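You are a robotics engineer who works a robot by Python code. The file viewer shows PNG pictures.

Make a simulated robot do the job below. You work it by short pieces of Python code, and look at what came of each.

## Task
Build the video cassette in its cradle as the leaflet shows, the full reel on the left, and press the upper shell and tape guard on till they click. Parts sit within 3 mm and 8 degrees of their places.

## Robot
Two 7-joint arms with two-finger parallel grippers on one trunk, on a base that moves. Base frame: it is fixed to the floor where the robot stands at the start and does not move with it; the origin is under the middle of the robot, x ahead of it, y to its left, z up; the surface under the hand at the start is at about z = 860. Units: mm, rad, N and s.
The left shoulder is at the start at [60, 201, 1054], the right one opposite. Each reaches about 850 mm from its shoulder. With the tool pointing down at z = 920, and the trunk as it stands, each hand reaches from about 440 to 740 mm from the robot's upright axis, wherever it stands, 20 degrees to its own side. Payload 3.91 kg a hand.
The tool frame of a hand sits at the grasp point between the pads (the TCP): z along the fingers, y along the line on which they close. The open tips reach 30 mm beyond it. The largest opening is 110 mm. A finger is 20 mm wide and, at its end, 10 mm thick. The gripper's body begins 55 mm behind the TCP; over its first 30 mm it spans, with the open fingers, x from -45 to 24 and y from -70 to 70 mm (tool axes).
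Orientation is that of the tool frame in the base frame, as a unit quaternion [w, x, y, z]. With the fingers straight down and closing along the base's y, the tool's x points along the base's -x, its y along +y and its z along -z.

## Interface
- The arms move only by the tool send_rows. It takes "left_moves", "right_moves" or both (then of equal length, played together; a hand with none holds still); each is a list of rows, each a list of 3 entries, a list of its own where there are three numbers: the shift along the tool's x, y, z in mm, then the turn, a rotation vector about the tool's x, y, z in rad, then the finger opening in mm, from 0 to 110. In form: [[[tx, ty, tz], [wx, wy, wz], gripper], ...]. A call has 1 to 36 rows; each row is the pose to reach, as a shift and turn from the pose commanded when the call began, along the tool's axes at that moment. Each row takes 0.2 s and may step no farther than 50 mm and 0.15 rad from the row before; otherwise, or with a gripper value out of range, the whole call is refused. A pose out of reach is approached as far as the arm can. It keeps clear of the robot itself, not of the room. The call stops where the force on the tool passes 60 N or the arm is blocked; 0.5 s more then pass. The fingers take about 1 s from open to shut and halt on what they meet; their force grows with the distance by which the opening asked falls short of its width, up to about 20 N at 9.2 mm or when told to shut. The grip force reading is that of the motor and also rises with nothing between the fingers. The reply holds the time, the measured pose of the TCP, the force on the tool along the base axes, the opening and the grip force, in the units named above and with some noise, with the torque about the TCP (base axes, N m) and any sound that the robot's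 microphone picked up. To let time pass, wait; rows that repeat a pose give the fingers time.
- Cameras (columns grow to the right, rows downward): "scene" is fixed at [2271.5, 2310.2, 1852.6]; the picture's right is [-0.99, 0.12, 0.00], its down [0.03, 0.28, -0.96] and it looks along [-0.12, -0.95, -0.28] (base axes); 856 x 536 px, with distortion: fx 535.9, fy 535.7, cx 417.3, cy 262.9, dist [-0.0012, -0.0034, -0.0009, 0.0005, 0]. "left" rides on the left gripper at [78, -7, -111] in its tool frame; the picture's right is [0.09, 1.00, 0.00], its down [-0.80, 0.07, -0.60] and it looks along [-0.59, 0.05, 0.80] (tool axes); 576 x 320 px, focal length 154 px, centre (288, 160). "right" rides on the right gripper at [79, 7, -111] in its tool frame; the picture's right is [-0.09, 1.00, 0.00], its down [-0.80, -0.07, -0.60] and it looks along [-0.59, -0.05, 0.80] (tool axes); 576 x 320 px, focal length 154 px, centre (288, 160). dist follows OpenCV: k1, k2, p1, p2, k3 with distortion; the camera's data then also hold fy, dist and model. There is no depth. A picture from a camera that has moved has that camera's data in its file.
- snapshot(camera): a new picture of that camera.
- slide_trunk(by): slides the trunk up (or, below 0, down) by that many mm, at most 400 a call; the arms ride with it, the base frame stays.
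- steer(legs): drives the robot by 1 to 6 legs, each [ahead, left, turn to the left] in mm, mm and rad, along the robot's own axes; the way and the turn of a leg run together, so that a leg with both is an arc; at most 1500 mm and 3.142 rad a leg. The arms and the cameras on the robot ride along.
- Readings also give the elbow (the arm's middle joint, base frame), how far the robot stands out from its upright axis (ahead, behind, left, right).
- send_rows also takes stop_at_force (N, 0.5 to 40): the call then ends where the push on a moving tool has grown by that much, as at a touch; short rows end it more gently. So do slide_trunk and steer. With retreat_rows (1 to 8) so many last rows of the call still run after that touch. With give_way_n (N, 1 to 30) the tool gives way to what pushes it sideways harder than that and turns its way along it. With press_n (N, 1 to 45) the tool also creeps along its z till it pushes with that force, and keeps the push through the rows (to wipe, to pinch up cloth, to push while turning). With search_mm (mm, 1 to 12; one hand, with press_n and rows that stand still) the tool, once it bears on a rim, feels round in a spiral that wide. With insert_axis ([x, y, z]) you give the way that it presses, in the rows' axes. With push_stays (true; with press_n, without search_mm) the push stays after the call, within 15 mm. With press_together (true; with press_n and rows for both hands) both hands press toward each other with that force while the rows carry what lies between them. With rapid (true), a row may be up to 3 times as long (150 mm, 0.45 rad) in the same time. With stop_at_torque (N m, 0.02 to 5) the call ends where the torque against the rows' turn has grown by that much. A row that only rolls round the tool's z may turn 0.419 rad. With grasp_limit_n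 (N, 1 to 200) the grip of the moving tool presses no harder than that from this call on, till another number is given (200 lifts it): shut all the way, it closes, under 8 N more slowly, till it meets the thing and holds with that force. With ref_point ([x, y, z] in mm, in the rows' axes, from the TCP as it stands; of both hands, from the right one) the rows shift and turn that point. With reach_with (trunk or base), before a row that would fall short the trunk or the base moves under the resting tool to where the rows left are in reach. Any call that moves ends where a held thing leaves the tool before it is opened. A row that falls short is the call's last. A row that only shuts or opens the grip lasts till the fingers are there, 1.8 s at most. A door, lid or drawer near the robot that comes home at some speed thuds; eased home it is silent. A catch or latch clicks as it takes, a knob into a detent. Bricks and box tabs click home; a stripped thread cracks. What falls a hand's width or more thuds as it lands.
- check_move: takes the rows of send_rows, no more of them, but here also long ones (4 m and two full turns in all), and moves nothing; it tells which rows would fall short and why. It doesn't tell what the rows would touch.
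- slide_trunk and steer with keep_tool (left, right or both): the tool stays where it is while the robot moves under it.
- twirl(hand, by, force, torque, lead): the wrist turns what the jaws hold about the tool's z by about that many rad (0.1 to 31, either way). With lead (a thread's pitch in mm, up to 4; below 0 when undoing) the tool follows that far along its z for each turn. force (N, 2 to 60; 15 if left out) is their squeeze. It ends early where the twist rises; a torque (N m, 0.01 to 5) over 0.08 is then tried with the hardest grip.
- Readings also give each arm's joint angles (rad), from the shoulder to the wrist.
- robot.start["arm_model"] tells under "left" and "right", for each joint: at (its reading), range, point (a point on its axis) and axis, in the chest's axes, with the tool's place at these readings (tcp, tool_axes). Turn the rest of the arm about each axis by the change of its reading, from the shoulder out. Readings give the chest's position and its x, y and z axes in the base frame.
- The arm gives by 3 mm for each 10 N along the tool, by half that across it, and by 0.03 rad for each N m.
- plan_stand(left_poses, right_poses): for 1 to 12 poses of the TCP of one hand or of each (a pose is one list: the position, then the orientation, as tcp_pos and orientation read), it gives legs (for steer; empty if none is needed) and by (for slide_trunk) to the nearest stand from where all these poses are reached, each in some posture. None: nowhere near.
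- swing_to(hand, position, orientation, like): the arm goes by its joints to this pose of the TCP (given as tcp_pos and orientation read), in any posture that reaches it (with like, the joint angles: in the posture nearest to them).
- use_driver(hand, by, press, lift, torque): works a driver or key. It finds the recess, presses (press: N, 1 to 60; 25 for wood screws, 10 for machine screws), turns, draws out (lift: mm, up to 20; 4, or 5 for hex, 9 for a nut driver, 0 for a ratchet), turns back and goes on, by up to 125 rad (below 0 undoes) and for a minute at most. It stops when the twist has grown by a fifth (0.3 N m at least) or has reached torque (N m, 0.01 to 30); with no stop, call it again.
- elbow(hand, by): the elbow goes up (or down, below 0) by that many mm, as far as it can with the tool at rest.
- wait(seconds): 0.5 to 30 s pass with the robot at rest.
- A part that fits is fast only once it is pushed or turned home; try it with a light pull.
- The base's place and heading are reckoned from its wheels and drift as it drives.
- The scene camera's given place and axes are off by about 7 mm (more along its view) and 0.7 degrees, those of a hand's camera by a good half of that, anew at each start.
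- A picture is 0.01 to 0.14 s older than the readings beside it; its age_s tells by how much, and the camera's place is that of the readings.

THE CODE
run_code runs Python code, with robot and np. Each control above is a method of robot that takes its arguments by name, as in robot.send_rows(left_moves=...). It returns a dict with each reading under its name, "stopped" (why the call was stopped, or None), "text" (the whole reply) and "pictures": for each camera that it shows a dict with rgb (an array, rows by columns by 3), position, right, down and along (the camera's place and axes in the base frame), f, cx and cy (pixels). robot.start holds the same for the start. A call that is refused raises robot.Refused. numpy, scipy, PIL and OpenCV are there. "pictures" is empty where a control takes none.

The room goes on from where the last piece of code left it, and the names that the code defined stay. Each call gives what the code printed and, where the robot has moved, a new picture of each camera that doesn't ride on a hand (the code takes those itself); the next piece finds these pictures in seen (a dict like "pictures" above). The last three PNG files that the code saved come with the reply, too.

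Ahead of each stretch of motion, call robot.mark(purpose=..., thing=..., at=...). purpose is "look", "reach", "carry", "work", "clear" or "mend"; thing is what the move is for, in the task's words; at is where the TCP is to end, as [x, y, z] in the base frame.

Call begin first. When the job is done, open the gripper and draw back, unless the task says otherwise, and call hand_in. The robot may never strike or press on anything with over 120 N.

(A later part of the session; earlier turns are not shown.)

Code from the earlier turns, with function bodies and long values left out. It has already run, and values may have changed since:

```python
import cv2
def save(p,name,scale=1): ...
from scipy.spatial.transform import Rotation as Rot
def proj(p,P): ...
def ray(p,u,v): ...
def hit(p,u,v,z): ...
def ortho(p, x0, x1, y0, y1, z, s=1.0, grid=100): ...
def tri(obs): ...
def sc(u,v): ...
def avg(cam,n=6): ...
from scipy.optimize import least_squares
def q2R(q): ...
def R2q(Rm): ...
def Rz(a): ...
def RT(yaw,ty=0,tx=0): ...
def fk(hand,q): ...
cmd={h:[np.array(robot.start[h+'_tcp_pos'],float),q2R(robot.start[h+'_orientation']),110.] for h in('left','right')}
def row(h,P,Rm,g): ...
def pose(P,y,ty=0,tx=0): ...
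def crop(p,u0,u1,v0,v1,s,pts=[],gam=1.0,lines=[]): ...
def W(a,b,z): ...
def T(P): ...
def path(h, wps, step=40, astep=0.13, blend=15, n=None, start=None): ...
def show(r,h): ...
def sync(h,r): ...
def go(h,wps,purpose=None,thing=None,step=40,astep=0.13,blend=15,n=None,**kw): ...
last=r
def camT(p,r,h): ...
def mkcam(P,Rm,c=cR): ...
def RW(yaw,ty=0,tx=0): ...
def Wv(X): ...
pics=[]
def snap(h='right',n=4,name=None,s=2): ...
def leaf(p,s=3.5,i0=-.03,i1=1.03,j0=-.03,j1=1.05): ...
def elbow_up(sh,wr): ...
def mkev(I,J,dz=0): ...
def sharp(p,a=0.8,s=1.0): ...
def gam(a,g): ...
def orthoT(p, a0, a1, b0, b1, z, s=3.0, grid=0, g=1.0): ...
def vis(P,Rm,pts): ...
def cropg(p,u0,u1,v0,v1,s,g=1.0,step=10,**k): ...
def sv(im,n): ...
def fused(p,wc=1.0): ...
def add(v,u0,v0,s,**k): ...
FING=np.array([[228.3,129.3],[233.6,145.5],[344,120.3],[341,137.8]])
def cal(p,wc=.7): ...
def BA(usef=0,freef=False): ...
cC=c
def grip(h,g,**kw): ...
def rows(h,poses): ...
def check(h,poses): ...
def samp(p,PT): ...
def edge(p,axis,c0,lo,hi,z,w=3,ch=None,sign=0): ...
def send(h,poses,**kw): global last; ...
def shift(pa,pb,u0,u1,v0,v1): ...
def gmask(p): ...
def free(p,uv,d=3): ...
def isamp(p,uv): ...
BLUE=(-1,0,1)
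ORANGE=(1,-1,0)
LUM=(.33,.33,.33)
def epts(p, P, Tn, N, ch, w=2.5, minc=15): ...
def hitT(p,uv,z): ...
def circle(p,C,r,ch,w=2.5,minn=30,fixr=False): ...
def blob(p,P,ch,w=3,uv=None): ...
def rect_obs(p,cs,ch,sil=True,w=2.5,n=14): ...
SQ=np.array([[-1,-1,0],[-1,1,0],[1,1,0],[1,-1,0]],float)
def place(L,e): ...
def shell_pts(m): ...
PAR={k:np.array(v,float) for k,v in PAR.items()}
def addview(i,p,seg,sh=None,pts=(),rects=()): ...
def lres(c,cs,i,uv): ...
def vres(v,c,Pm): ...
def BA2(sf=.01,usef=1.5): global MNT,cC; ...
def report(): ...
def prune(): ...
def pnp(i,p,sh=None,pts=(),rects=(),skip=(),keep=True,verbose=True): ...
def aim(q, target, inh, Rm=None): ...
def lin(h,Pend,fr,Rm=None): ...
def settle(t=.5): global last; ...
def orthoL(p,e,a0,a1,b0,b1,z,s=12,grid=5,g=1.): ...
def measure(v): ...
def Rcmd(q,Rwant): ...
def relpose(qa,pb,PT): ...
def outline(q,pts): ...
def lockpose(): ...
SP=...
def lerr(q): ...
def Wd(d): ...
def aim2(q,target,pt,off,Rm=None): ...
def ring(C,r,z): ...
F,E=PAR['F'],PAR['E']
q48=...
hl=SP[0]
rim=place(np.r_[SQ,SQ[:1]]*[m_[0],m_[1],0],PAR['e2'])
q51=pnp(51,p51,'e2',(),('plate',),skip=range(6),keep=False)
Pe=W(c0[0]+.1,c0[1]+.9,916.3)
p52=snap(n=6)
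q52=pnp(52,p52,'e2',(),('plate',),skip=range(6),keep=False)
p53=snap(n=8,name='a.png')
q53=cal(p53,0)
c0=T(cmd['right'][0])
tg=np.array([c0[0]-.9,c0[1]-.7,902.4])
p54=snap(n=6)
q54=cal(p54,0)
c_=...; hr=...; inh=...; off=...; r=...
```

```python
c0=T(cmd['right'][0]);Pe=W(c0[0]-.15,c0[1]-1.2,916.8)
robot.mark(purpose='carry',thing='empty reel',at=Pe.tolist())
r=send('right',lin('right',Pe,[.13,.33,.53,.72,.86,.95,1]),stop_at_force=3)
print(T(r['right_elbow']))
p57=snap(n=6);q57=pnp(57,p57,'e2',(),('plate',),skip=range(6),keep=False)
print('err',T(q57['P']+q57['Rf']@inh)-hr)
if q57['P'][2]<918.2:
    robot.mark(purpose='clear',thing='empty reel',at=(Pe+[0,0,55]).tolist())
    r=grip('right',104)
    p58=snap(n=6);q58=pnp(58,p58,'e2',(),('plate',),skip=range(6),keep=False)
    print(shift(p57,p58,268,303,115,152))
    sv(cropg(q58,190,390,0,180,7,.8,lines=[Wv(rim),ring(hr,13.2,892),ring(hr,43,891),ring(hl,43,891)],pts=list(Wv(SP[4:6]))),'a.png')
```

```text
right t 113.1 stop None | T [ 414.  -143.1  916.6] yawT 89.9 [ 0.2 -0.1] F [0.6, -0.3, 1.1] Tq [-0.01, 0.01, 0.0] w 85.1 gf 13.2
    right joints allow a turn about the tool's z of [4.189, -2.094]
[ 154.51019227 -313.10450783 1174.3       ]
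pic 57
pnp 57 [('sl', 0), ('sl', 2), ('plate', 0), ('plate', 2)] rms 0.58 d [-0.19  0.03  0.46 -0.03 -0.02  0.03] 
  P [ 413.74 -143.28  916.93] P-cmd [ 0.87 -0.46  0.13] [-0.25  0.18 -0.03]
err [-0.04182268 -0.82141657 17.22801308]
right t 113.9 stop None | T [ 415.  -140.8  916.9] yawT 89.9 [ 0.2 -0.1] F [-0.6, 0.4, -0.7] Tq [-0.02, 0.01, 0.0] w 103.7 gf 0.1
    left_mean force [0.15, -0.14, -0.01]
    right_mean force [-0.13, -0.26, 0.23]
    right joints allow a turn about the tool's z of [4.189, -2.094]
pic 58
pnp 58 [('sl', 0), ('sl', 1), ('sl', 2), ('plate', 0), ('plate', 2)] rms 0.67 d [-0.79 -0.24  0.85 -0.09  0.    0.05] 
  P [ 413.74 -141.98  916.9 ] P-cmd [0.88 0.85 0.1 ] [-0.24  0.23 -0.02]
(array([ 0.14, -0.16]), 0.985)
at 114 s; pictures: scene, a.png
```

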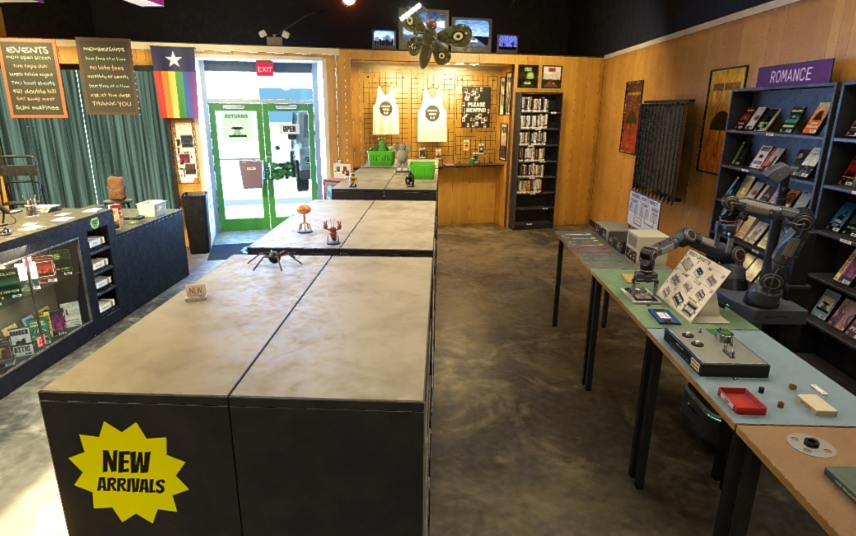

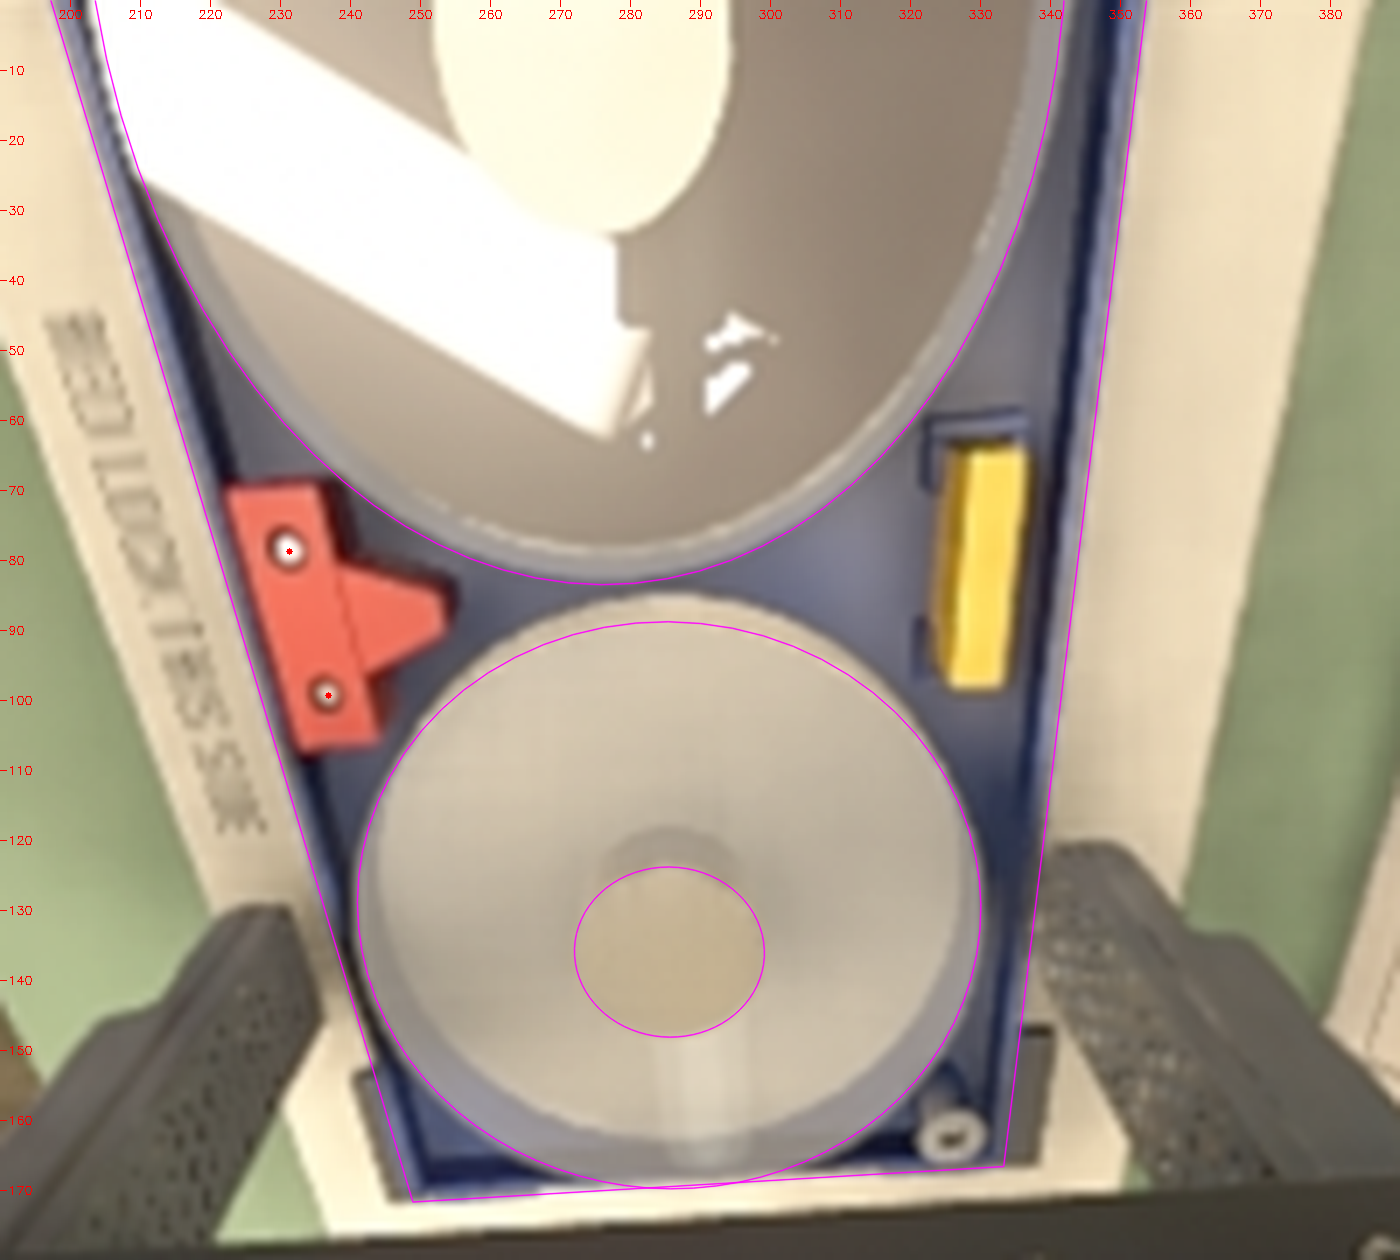

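```python
c0=T(cmd['right'][0])
r=go('right',[(W(c0[0],c0[1],950),None,104),(W(410,-185,978),None,104)],'clear','empty reel',step=35,blend=10)
p59=snap(n=8);q59=pnp(59,p59,'e2',(),('plate',),skip=range(6),keep=False)
r=go('right',[(W(400,-410,965),RW(20),40)],'clear','empty reel')
p60=snap(n=8,name='b.png');q60=pnp(60,p60,'e2',(),('plate','tray'),skip=range(6),keep=False)
sv(orthoT(q59,325,495,-315,-60,889,5.5,20,.9),'a.png')
sync('left',last)
l0=snap('left',8)
r=go('left',[(W(335,70,1110),RW(-25),110)],'reach','upper shell')
print(r['left_joint angles'],T(r['left_elbow']))
l1=snap('left',8,name='c.png')
```

```text
right t 115.2 stop None | T [ 409.8 -184.4  977.2] yawT 89.9 [ 0.2 -0.1] F [0.0, -0.3, 1.1] Tq [0.02, 0.01, 0.01] w 103.7 gf 0.0
    right joints allow a turn about the tool's z of [4.363, -2.094]
pic 59
pnp 59 [('sl', 0), ('sl', 1), ('sl', 2), ('sl', 3), ('plate', 0), ('plate', 2)] rms 0.95 d [ 0.   -0.08  0.55 -0.03 -0.01  0.09] 
  P [ 410.9  -184.94  977.67] P-cmd [ 0.9   0.06 -0.33] [-0.16  0.22 -0.  ]
right t 118.3 stop None | T [ 400.8 -409.3  965. ] yawT 20.0 [-0.2  0.1] F [-0.3, 0.1, 0.1] Tq [-0.01, 0.03, 0.01] w 39.8 gf 0.1
    right joints allow a turn about the tool's z of [3.665, -2.967]
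pic 60
pnp 60 [('sl', 1), ('sl', 2), ('plate', 1), ('plate', 2), ('tray', 0), ('tray', 2), ('tray', 3)] rms 1.09 d [ 0.17 -0.15 -0.76 -0.05  0.04  0.06] 
  P [ 400.56 -410.37  963.99] P-cmd [ 0.56 -0.37 -1.01] [ 0.1  -0.17  0.12]
pic 61
left t 120.2 stop None | T [ 334.4   70.5 1109.8] yawT -25.0 [0.2 0.1] F [-0.1, -0.5, -0.3] Tq [-0.07, -0.03, 0.01] w 110.1 gf 0.1
    left joints allow a turn about the tool's z of [2.793, -4.014]
[-0.215, 0.543, -0.229, 1.119, -0.232, 1.499, -0.391] [  19.48687979   87.47235756 1341.3       ]
pic 62
at 120 s; pictures: scene, b.png, a.png, c.png
```

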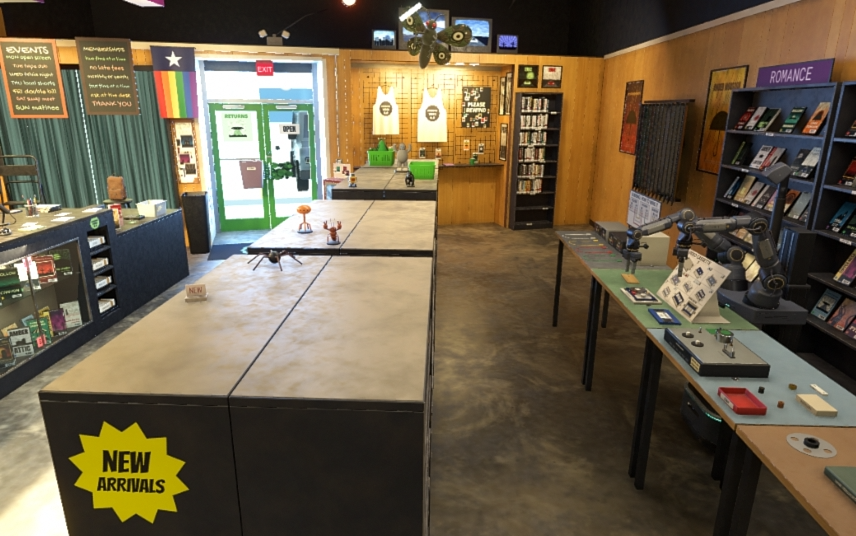

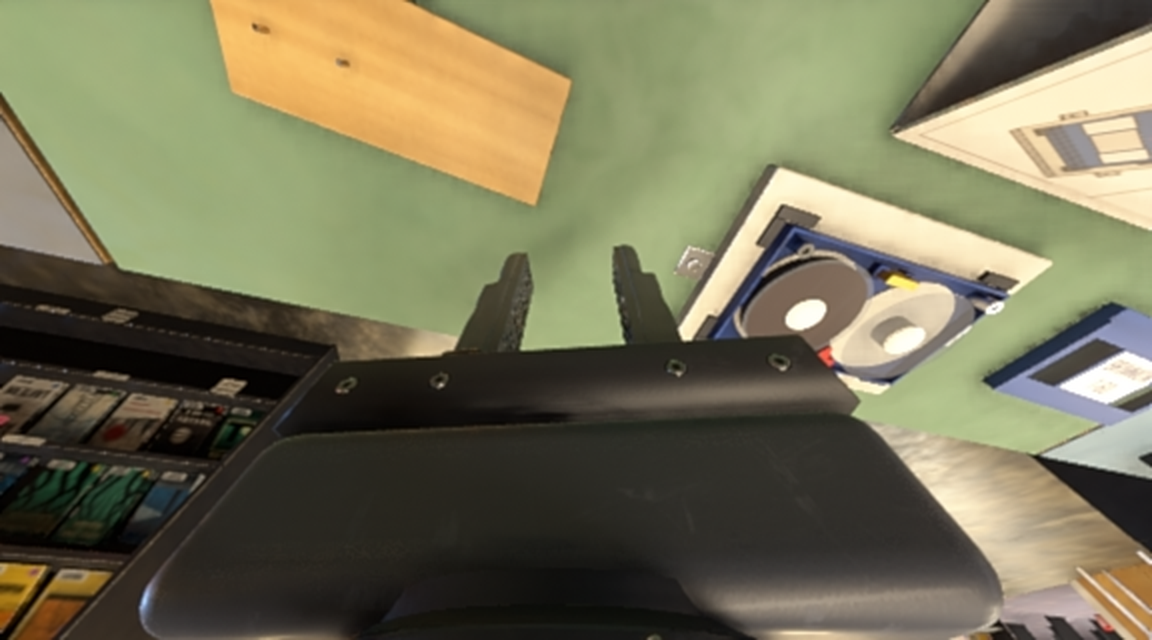

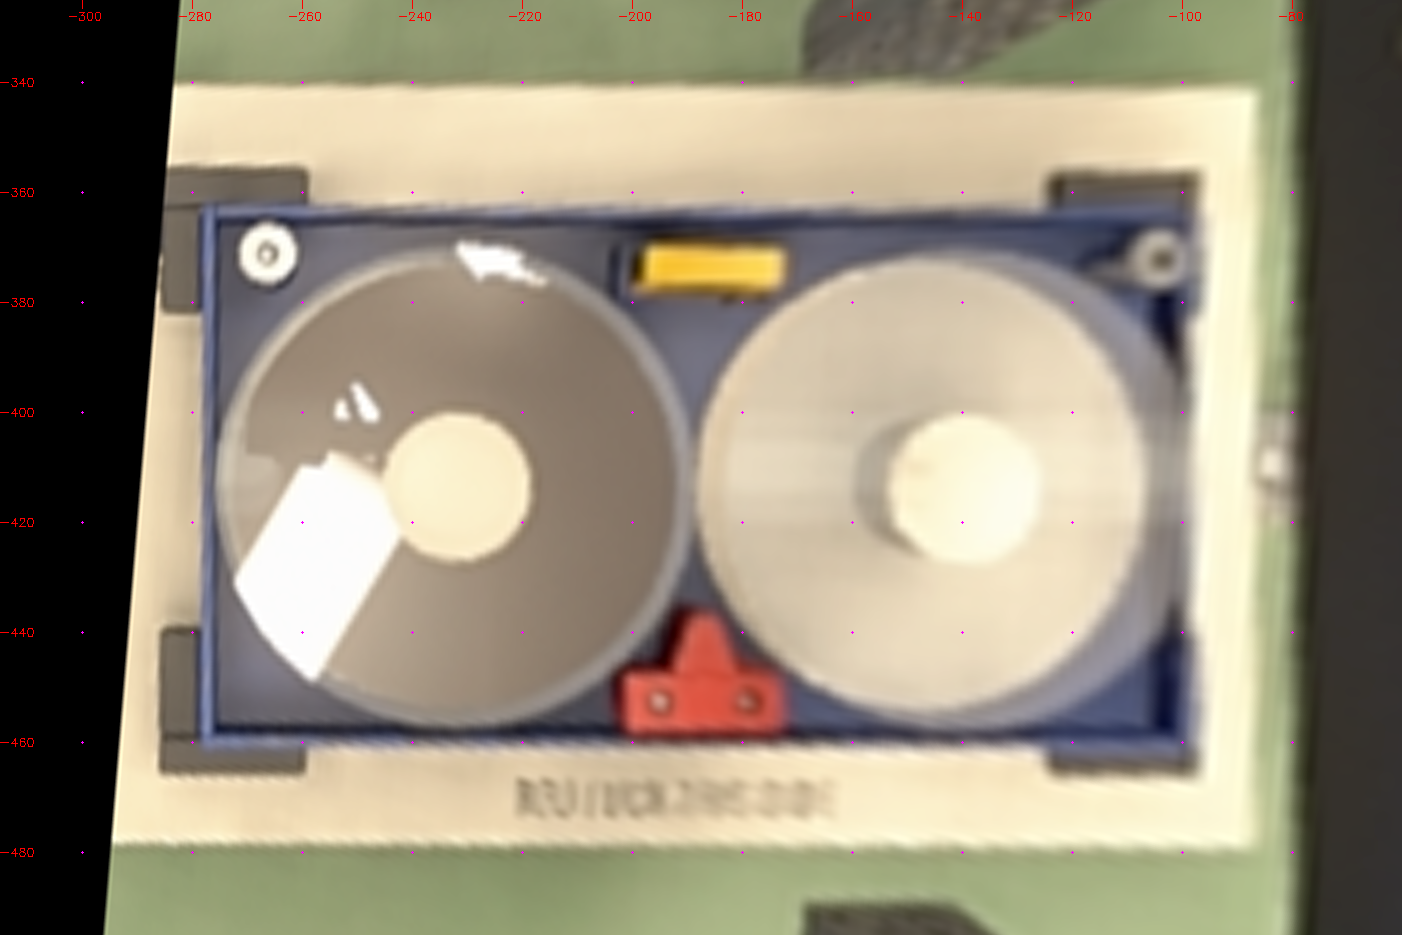

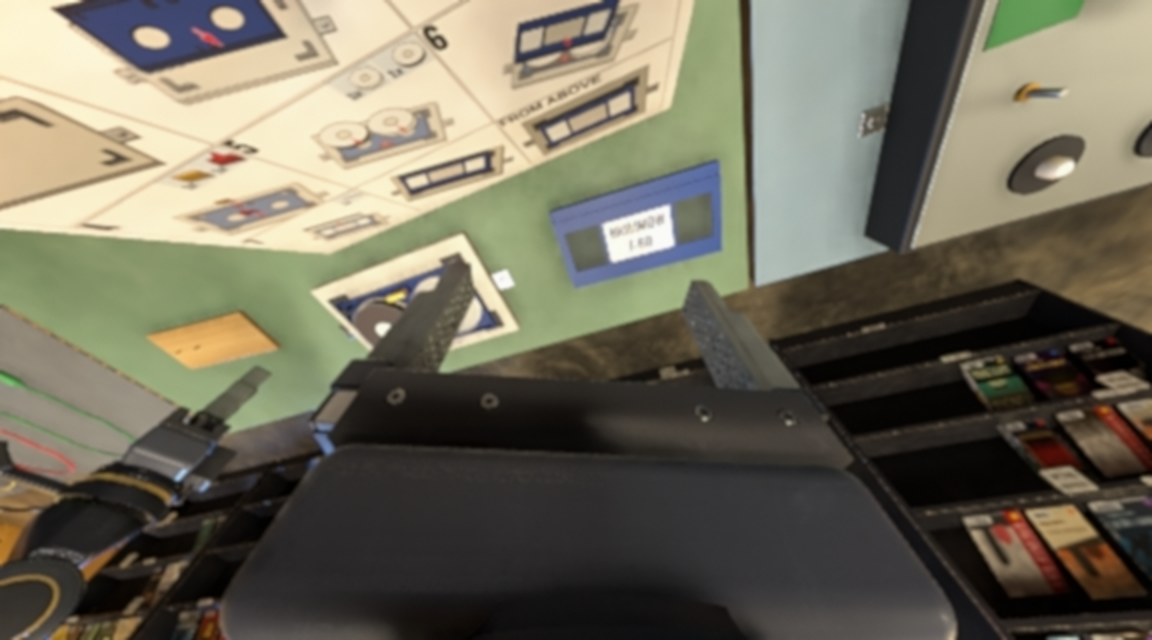

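```python
print(hitT(l1,np.array([[550,211],[720,163],[722,251],[575,288]])/2,871).round(1))
r=go('left',[(W(385,100,1030),RW(-65),110)],'reach','upper shell')
l2=snap('left',8,name='a.png')
r=go('left',[(W(403,118,965),RW(-90),110)],'reach','upper shell')
print(r['left_joint angles'],T(r['left_elbow']))
l3=snap('left',8,name='b.png')
sv(cropg(l3,200,380,5,190,7,.8),'c.png')
```

```text
[[352.5  32.3 871. ]
 [366.9 215.  871. ]
 [467.3 209.5 871. ]
 [455.4  24.6 871. ]]
left t 122.2 stop None | T [ 386.4  102.3 1031.6] yawT -64.9 [-0.  -0.2] F [-0.1, -0.6, 0.0] Tq [-0.01, 0.01, 0.02] w 110.1 gf 0.0
    left joints allow a turn about the tool's z of [2.094, -4.538]
pic 63
left t 123.7 stop None | T [403.8 118.3 966.1] yawT -90.1 [ 0.  -0.2] F [0.2, 0.5, -0.2] Tq [-0.01, 0.0, 0.01] w 110.1 gf 0.1
    left joints allow a turn about the tool's z of [1.571, -5.061]
[0.094, 0.836, -0.012, 0.997, -0.351, 1.286, -1.574] [ 102.48661159  120.63098421 1258.8       ]
pic 64
at 124 s; pictures: scene, a.png, b.png, c.png
```

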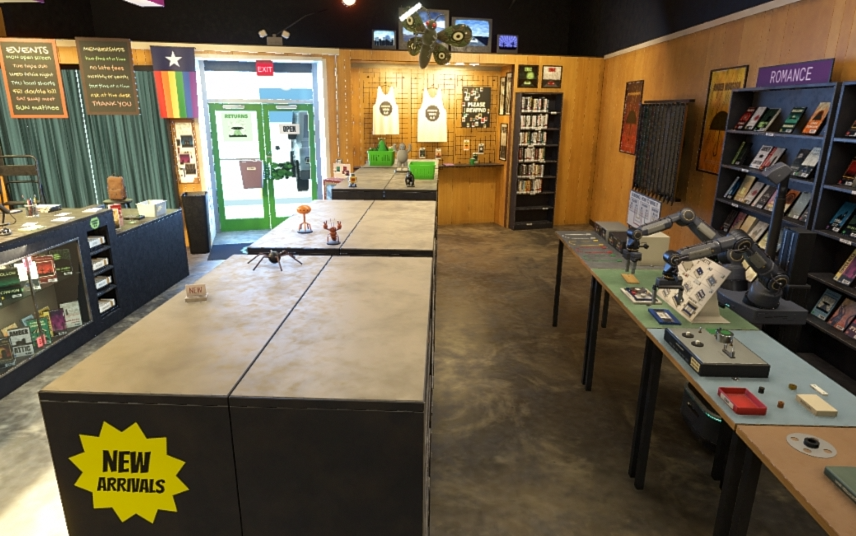

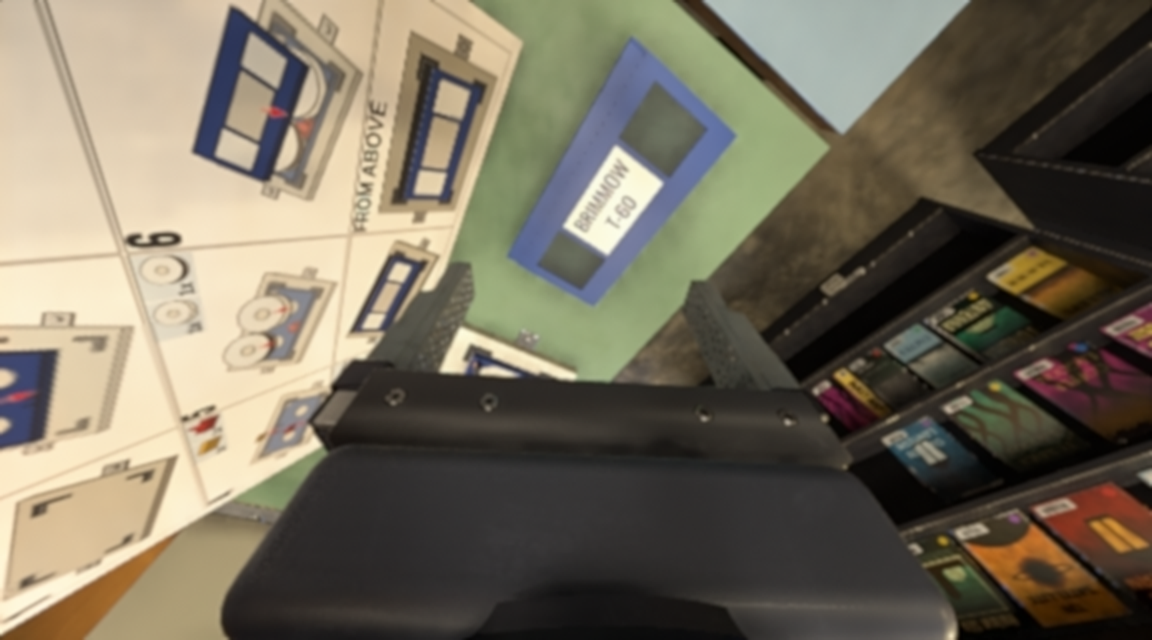

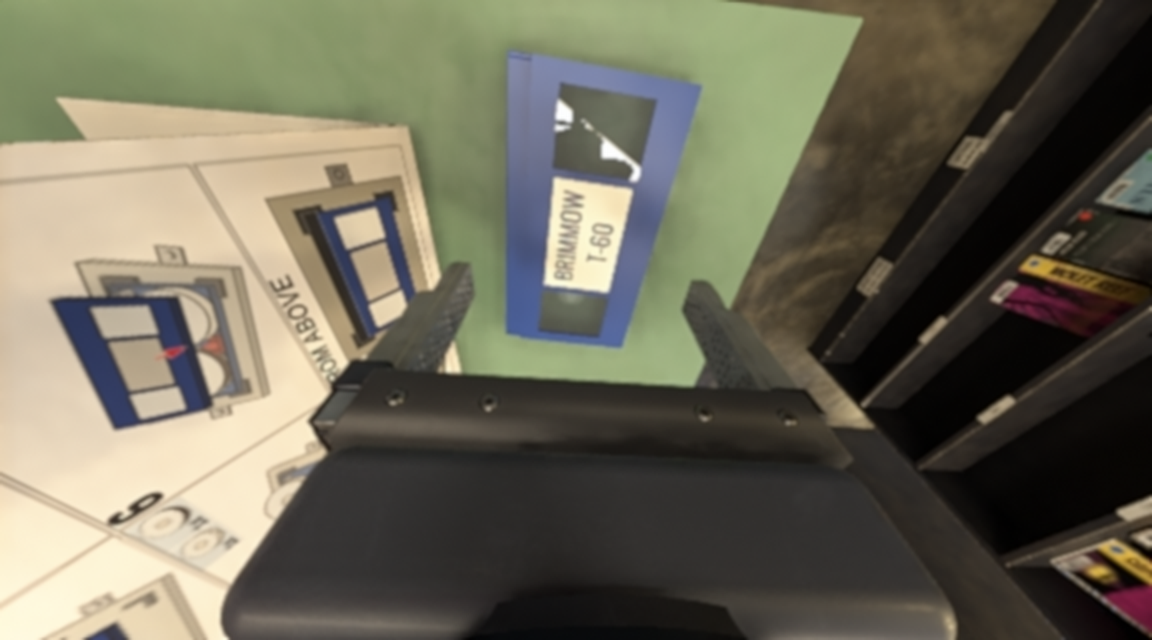

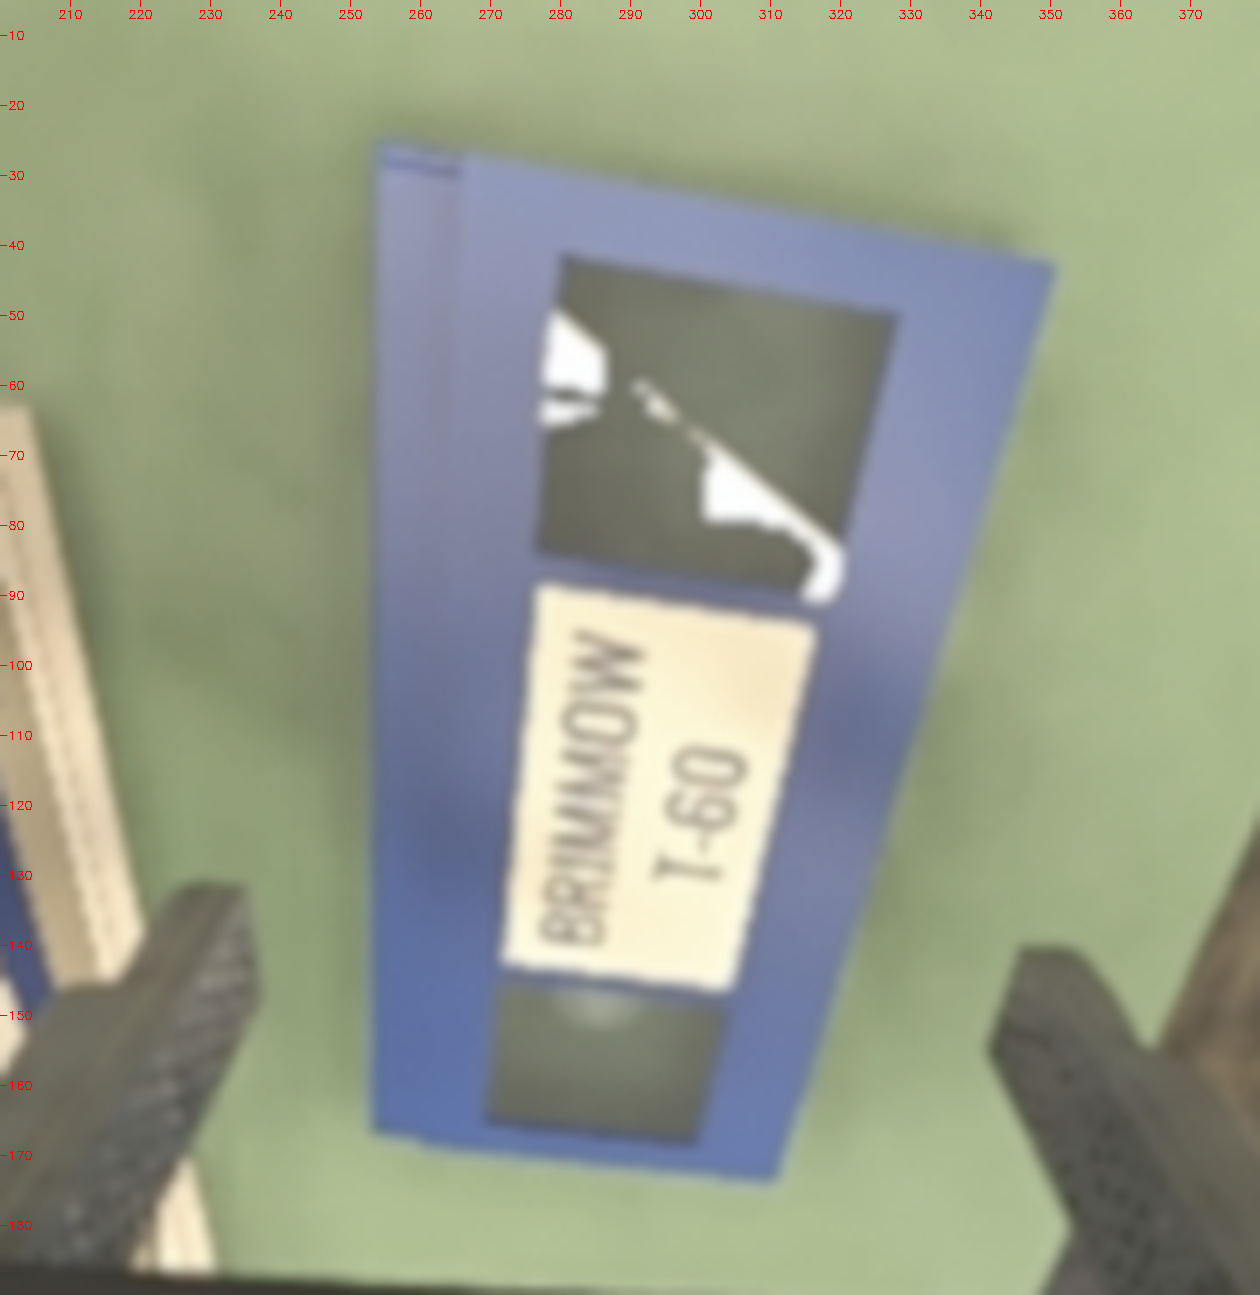

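```python
LP=[l0,l1,l2,l3]
RnL=Rot.from_matrix([p['R'].T@np.stack([p['right'],p['down'],p['along']],1) for p in LP]).mean().as_matrix()
print(np.array([p['R'].T@(p['position']-p['tcp']) for p in LP]),np.mean([p['R'].T@(p['position']-p['tcp']) for p in pics if p['hand']=='right'],0))
tnL=np.array([78.4,-6.9,-111.])
def fusedL(p):
    Rm=Rot.from_matrix([np.stack([p['right'],p['down'],p['along']],1)@RnL.T,p['R']]).mean([1,.8]).as_matrix()
    return (p['position']-Rm@tnL+p['tcp'])/2,Rm
FINGL=np.array([[235.1,131.3],[237.7,147.1],[345.6,140.1],[340.9,154.7]])
FG=np.array([[9.3,-55,30],[-9.3,-55,30],[9.3,55,30],[-9.3,55,30]])
c=mkcam(np.zeros(3),np.eye(3),cC);FG2=[]
for P,uv in zip(FG,FING):
    d=ray(c,*uv);FG2.append(c['position']+d*((P-c['position'])@d))
FG2=np.array(FG2);print(FG2.round(2))
FG2=(FG2+FG2[[2,3,0,1]]*[1,-1,1])/2
mntL=lambda x:(tnL+x[:3],RnL@Rot.from_rotvec(np.radians(x[3:6])).as_matrix())
s=least_squares(lambda x:np.r_[(proj(mkcam(np.zeros(3),np.eye(3),mntL(x)),FG2)-FINGL).ravel()/.5,x[:3]/6,x[3:]/.4],np.zeros(6));ML=s.x;cL=mntL(ML);print(ML)
def gmaskL(p):
    m=np.ones((320,576),np.uint8)
    cv2.fillPoly(m,[np.int32(np.array([[218,640],[220,590],[325,452],[308,425],[345,360],[390,368],[805,388],[850,465],[950,600],[955,640]])/2)],0)
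    c=mkcam(np.zeros(3),np.eye(3),cL);w=p.get('w',110)/2
    for s in(-1,1):
        P=[[x*a,s*(w+y),z] for x in(-1,1) for a,y,z in[(10,0,30),(10,9,30),(11,0,5),(11,15,5),(12,0,-55),(12,17,-55)]]
        cv2.fillConvexPoly(m,cv2.convexHull(np.int32(np.round(proj(c,P)))),0)
    m[[0,-1],:]=0;m[:,[0,-1]]=0
    return cv2.distanceTransform(m,cv2.DIST_L2,3)
def calL(p):
    P,Rm=fusedL(p);q=dict(p);q.update(mkcam(P,Rm,cL),P=P,Rf=Rm,mask=gmaskL(p));return q
QL=[calL(p) for p in LP]
sv(np.vstack([orthoT(q,320,500,-320,240,871,2.2,20,1) for q in QL[:3]]),'a.png')
sv(orthoT(QL[3],340,480,10,230,870,6.5,10,.9),'b.png')
```

```text
[[  78.64416245   -6.26655251 -112.64242554]
 [  76.97619783   -7.22660414 -111.39847917]
 [  77.35208799   -8.67091747 -110.91406437]
 [  78.23994498   -7.57745447 -111.42276784]] [  78.84842541    6.70238733 -110.76317468]
[[  9.39 -55.77  29.68]
 [ -9.14 -55.97  29.65]
 [  9.66  55.87  29.86]
 [ -9.03  55.39  30.02]]
[ 3.0939673  -2.98863645  1.36027602  0.03014061 -0.08561091 -0.00380521]
at 124 s; pictures: a.png, b.png
```

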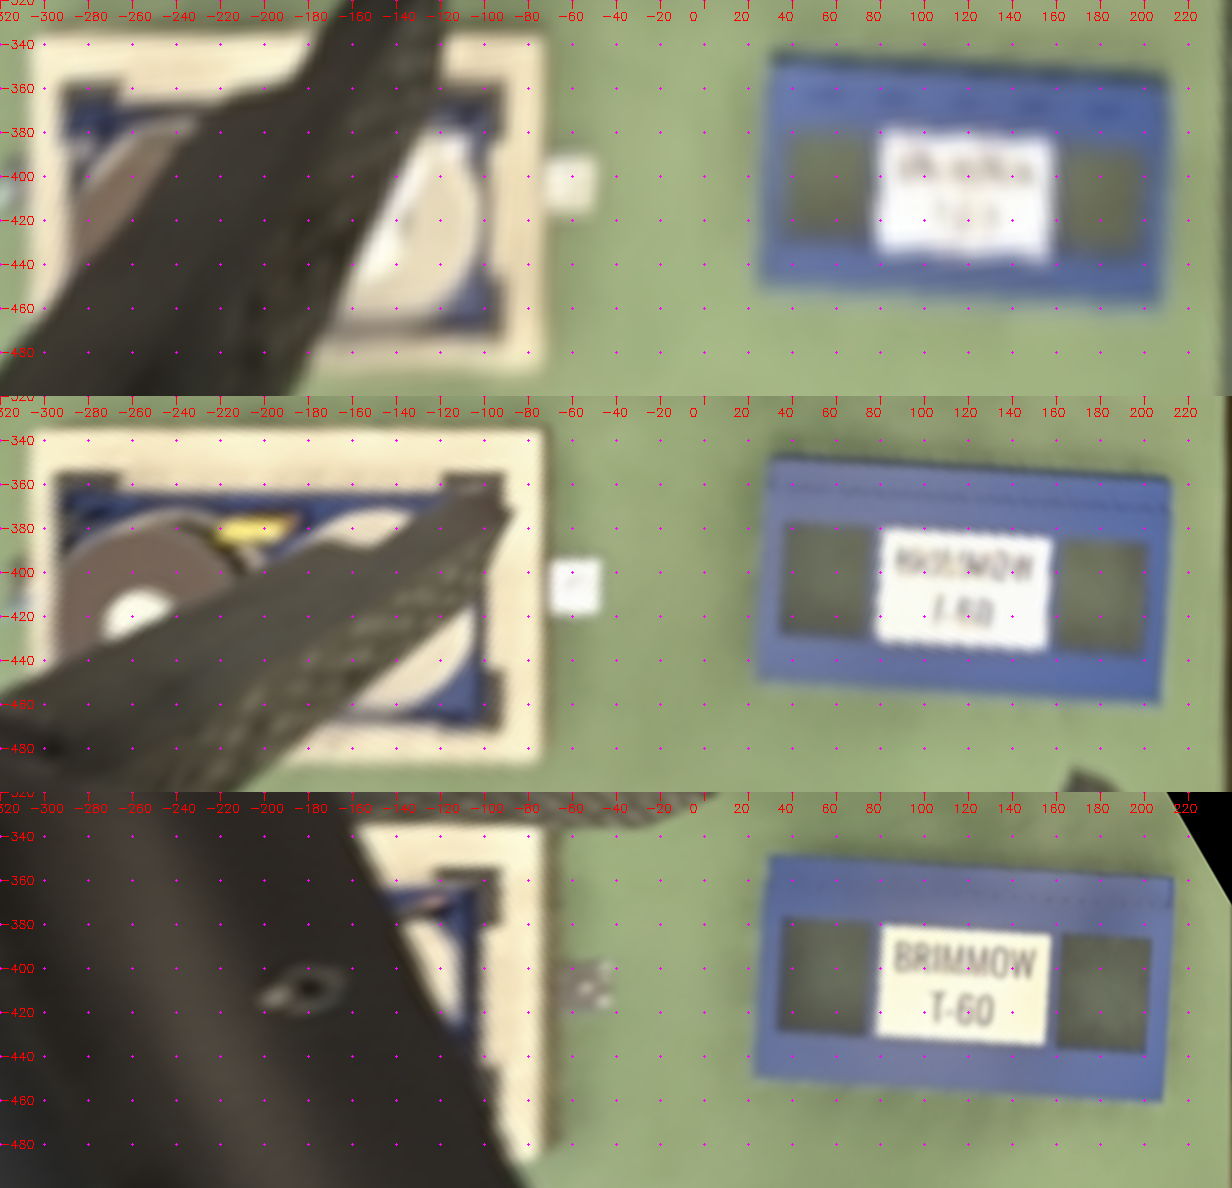

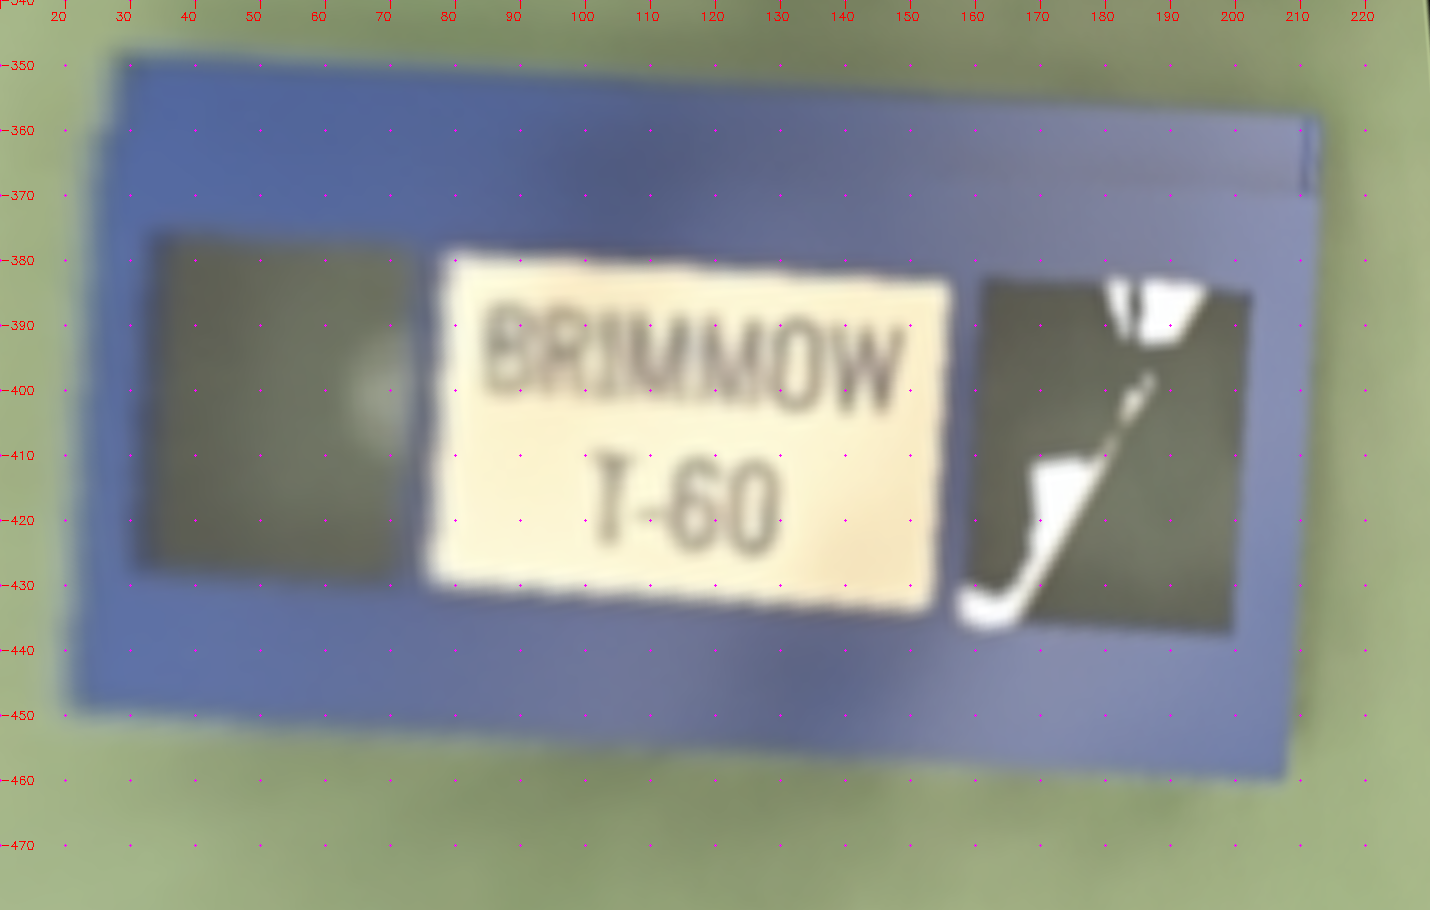

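```python
def seg_obs(q,A,B,N,ch,n=12,w=3,lo=.08,hi=.92):
    t=(B-A)/np.linalg.norm(B-A);return epts(q,A+np.linspace(lo,hi,n)[:,None]*(B-A),t,N,ch,w,10)
def up_segs(u):
    hw,hl_,st,la,lw,ll=u
    S={'front':([hw,-hl_,0],[hw,hl_,0],[1,0,0]),'back':([-hw,-hl_,-st],[-hw,hl_,-st],[-1,0,0]),'endp':([-35,hl_,0],[hw,hl_,0],[0,1,0]),'endm':([-35,-hl_,0],[hw,-hl_,0],[0,-1,0]),
       'Lf':([la+lw,-ll,0],[la+lw,ll,0],[1,0,0]),'Lb':([la-lw,-ll,0],[la-lw,ll,0],[-1,0,0]),'Lp':([la-lw,ll,0],[la+lw,ll,0],[0,1,0]),'Lm':([la-lw,-ll,0],[la+lw,-ll,0],[0,-1,0])}
    return S
def up_obs(q,e,u,ch=BLUE,skip=()):
    O=[];cam=T(q['position'])
    for k,(A,B,N) in up_segs(u).items():
        A,B=place([A,B],e);N=Rz(e[3])@N
        if k in skip or (k[0]!='L' and (cam-A)@N>0): continue
        uv=seg_obs(q,A,B,N,(1,0,0) if k[0]=='L' else ch)
        if len(uv): O.append((k,uv))
    return O
def up_res(c,O,e,u):
    S=up_segs(u);return np.concatenate([lres(c,place([S[k][0],S[k][1]]*2,e),0,uv)/.35 for k,uv in O])
def known_obs(q,names=('plate','tray')):
    O=[]
    for n in names:
        e=PAR[n];O+=[(n,i,uv) for i,uv in rect_obs(q,place(SQ*[e[4],e[5],0],e),ORANGE if n=='tray' else (1,0,0),sil=(n=='tray'),w=3)]
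    return O
EU=np.array([404,118,872,-3.2]);U=np.array([50.4,92.3,2,2,25,38.5]);DL=np.zeros((4,6))
FPL=[fusedL(p) for p in LP]
for it in range(3):
    OU=[up_obs(q,EU,U) for q in QL];OK=[known_obs(q,('plate','tray') if i<2 else ('plate',)) if i<3 else [] for i,q in enumerate(QL)]
    def vpL(i,d): return FPL[i][0]+d[:3],Rot.from_rotvec(np.radians(d[3:])).as_matrix()@FPL[i][1]
    def f(x):
        c=mntL(x);e=x[6:10];u=x[10:16];D=x[16:].reshape(-1,6);r=[]
        for i in range(len(QL)):
            cm=mkcam(*vpL(i,D[i]),c);r.append(up_res(cm,OU[i],e,u))
            if OK[i]: r.append(vres(dict(O=OK[i]),cm,PAR)*.7)
        r+=[(proj(mkcam(np.zeros(3),np.eye(3),c),FG2)-FINGL).ravel()/.6,x[:3]/6,x[3:6]/.4,(D/[.5,.5,.5,.08,.08,.08]).ravel(),(u[:3]-[50.35,92.27,2])/[.5,.5,1]]
        return np.concatenate(r)
    s=least_squares(f,np.r_[ML,EU,U,DL.ravel()],loss='soft_l1',f_scale=1.2)
    ML,EU,U,DL=s.x[:6],s.x[6:10],s.x[10:16],s.x[16:].reshape(-1,6);cL=mntL(ML)
    for i,q in enumerate(QL): P,Rm=vpL(i,DL[i]);q.update(mkcam(P,Rm,cL),P=P,Rf=Rm)
sig=np.sqrt(np.diag(np.linalg.pinv(s.jac.T@s.jac)))
print(ML.round(2),EU.round(2),U.round(2),sig[:16].round(2),s.cost,len(s.fun),DL.round(2),sep='\n')
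for q in QL: print(T(q['P'])-T(q['cmd'][0]),np.degrees(Rot.from_matrix(q['Rf']@q['cmd'][1].T).as_rotvec()).round(2))
top=place(np.r_[SQ,SQ[:1]]*[U[0],U[1],0],EU);btm=top.copy();btm[:,2]=858.4
sv(np.hstack([crop(q60,485,576,140,220,8,lines=[Wv(top),Wv(btm)]),crop(q60,485,576,140,220,8,gam=.7)]),'a.png')
sv(leaf(QL[3],9,.66,1.03,.38,1.02),'b.png')
```

```text
[ 3.11 -3.46  2.27 -0.07  0.05  0.19]
[404.27 118.75 873.69  -3.33]
[50.53 92.59  1.94  2.76 24.95 38.  ]
[0.55 0.45 0.7  0.1  0.09 0.08 0.53 0.43 0.86 0.12 0.2  0.29 0.99 0.15 0.11 0.13]
57.29066091724607
519
[[ 0.77 -0.16 -0.98  0.02  0.01 -0.07]
 [ 0.02  0.15  0.06  0.02  0.01  0.06]
 [-0.56  0.13  0.04 -0.    0.04  0.03]
 [ 0.54  0.8  -0.   -0.05 -0.01 -0.04]]
[ 0.65084148  0.30787799 -0.17512418] [ 0.03  0.02 -0.05]
[-0.00823738  0.14888706  0.11043628] [0.03 0.18 0.12]
[0.27384329 1.54298748 1.57015863] [-0.11 -0.    0.07]
[0.82225528 1.0800315  1.29791389] [-0.19  0.02 -0.17]
at 124 s; pictures: a.png, b.png
```

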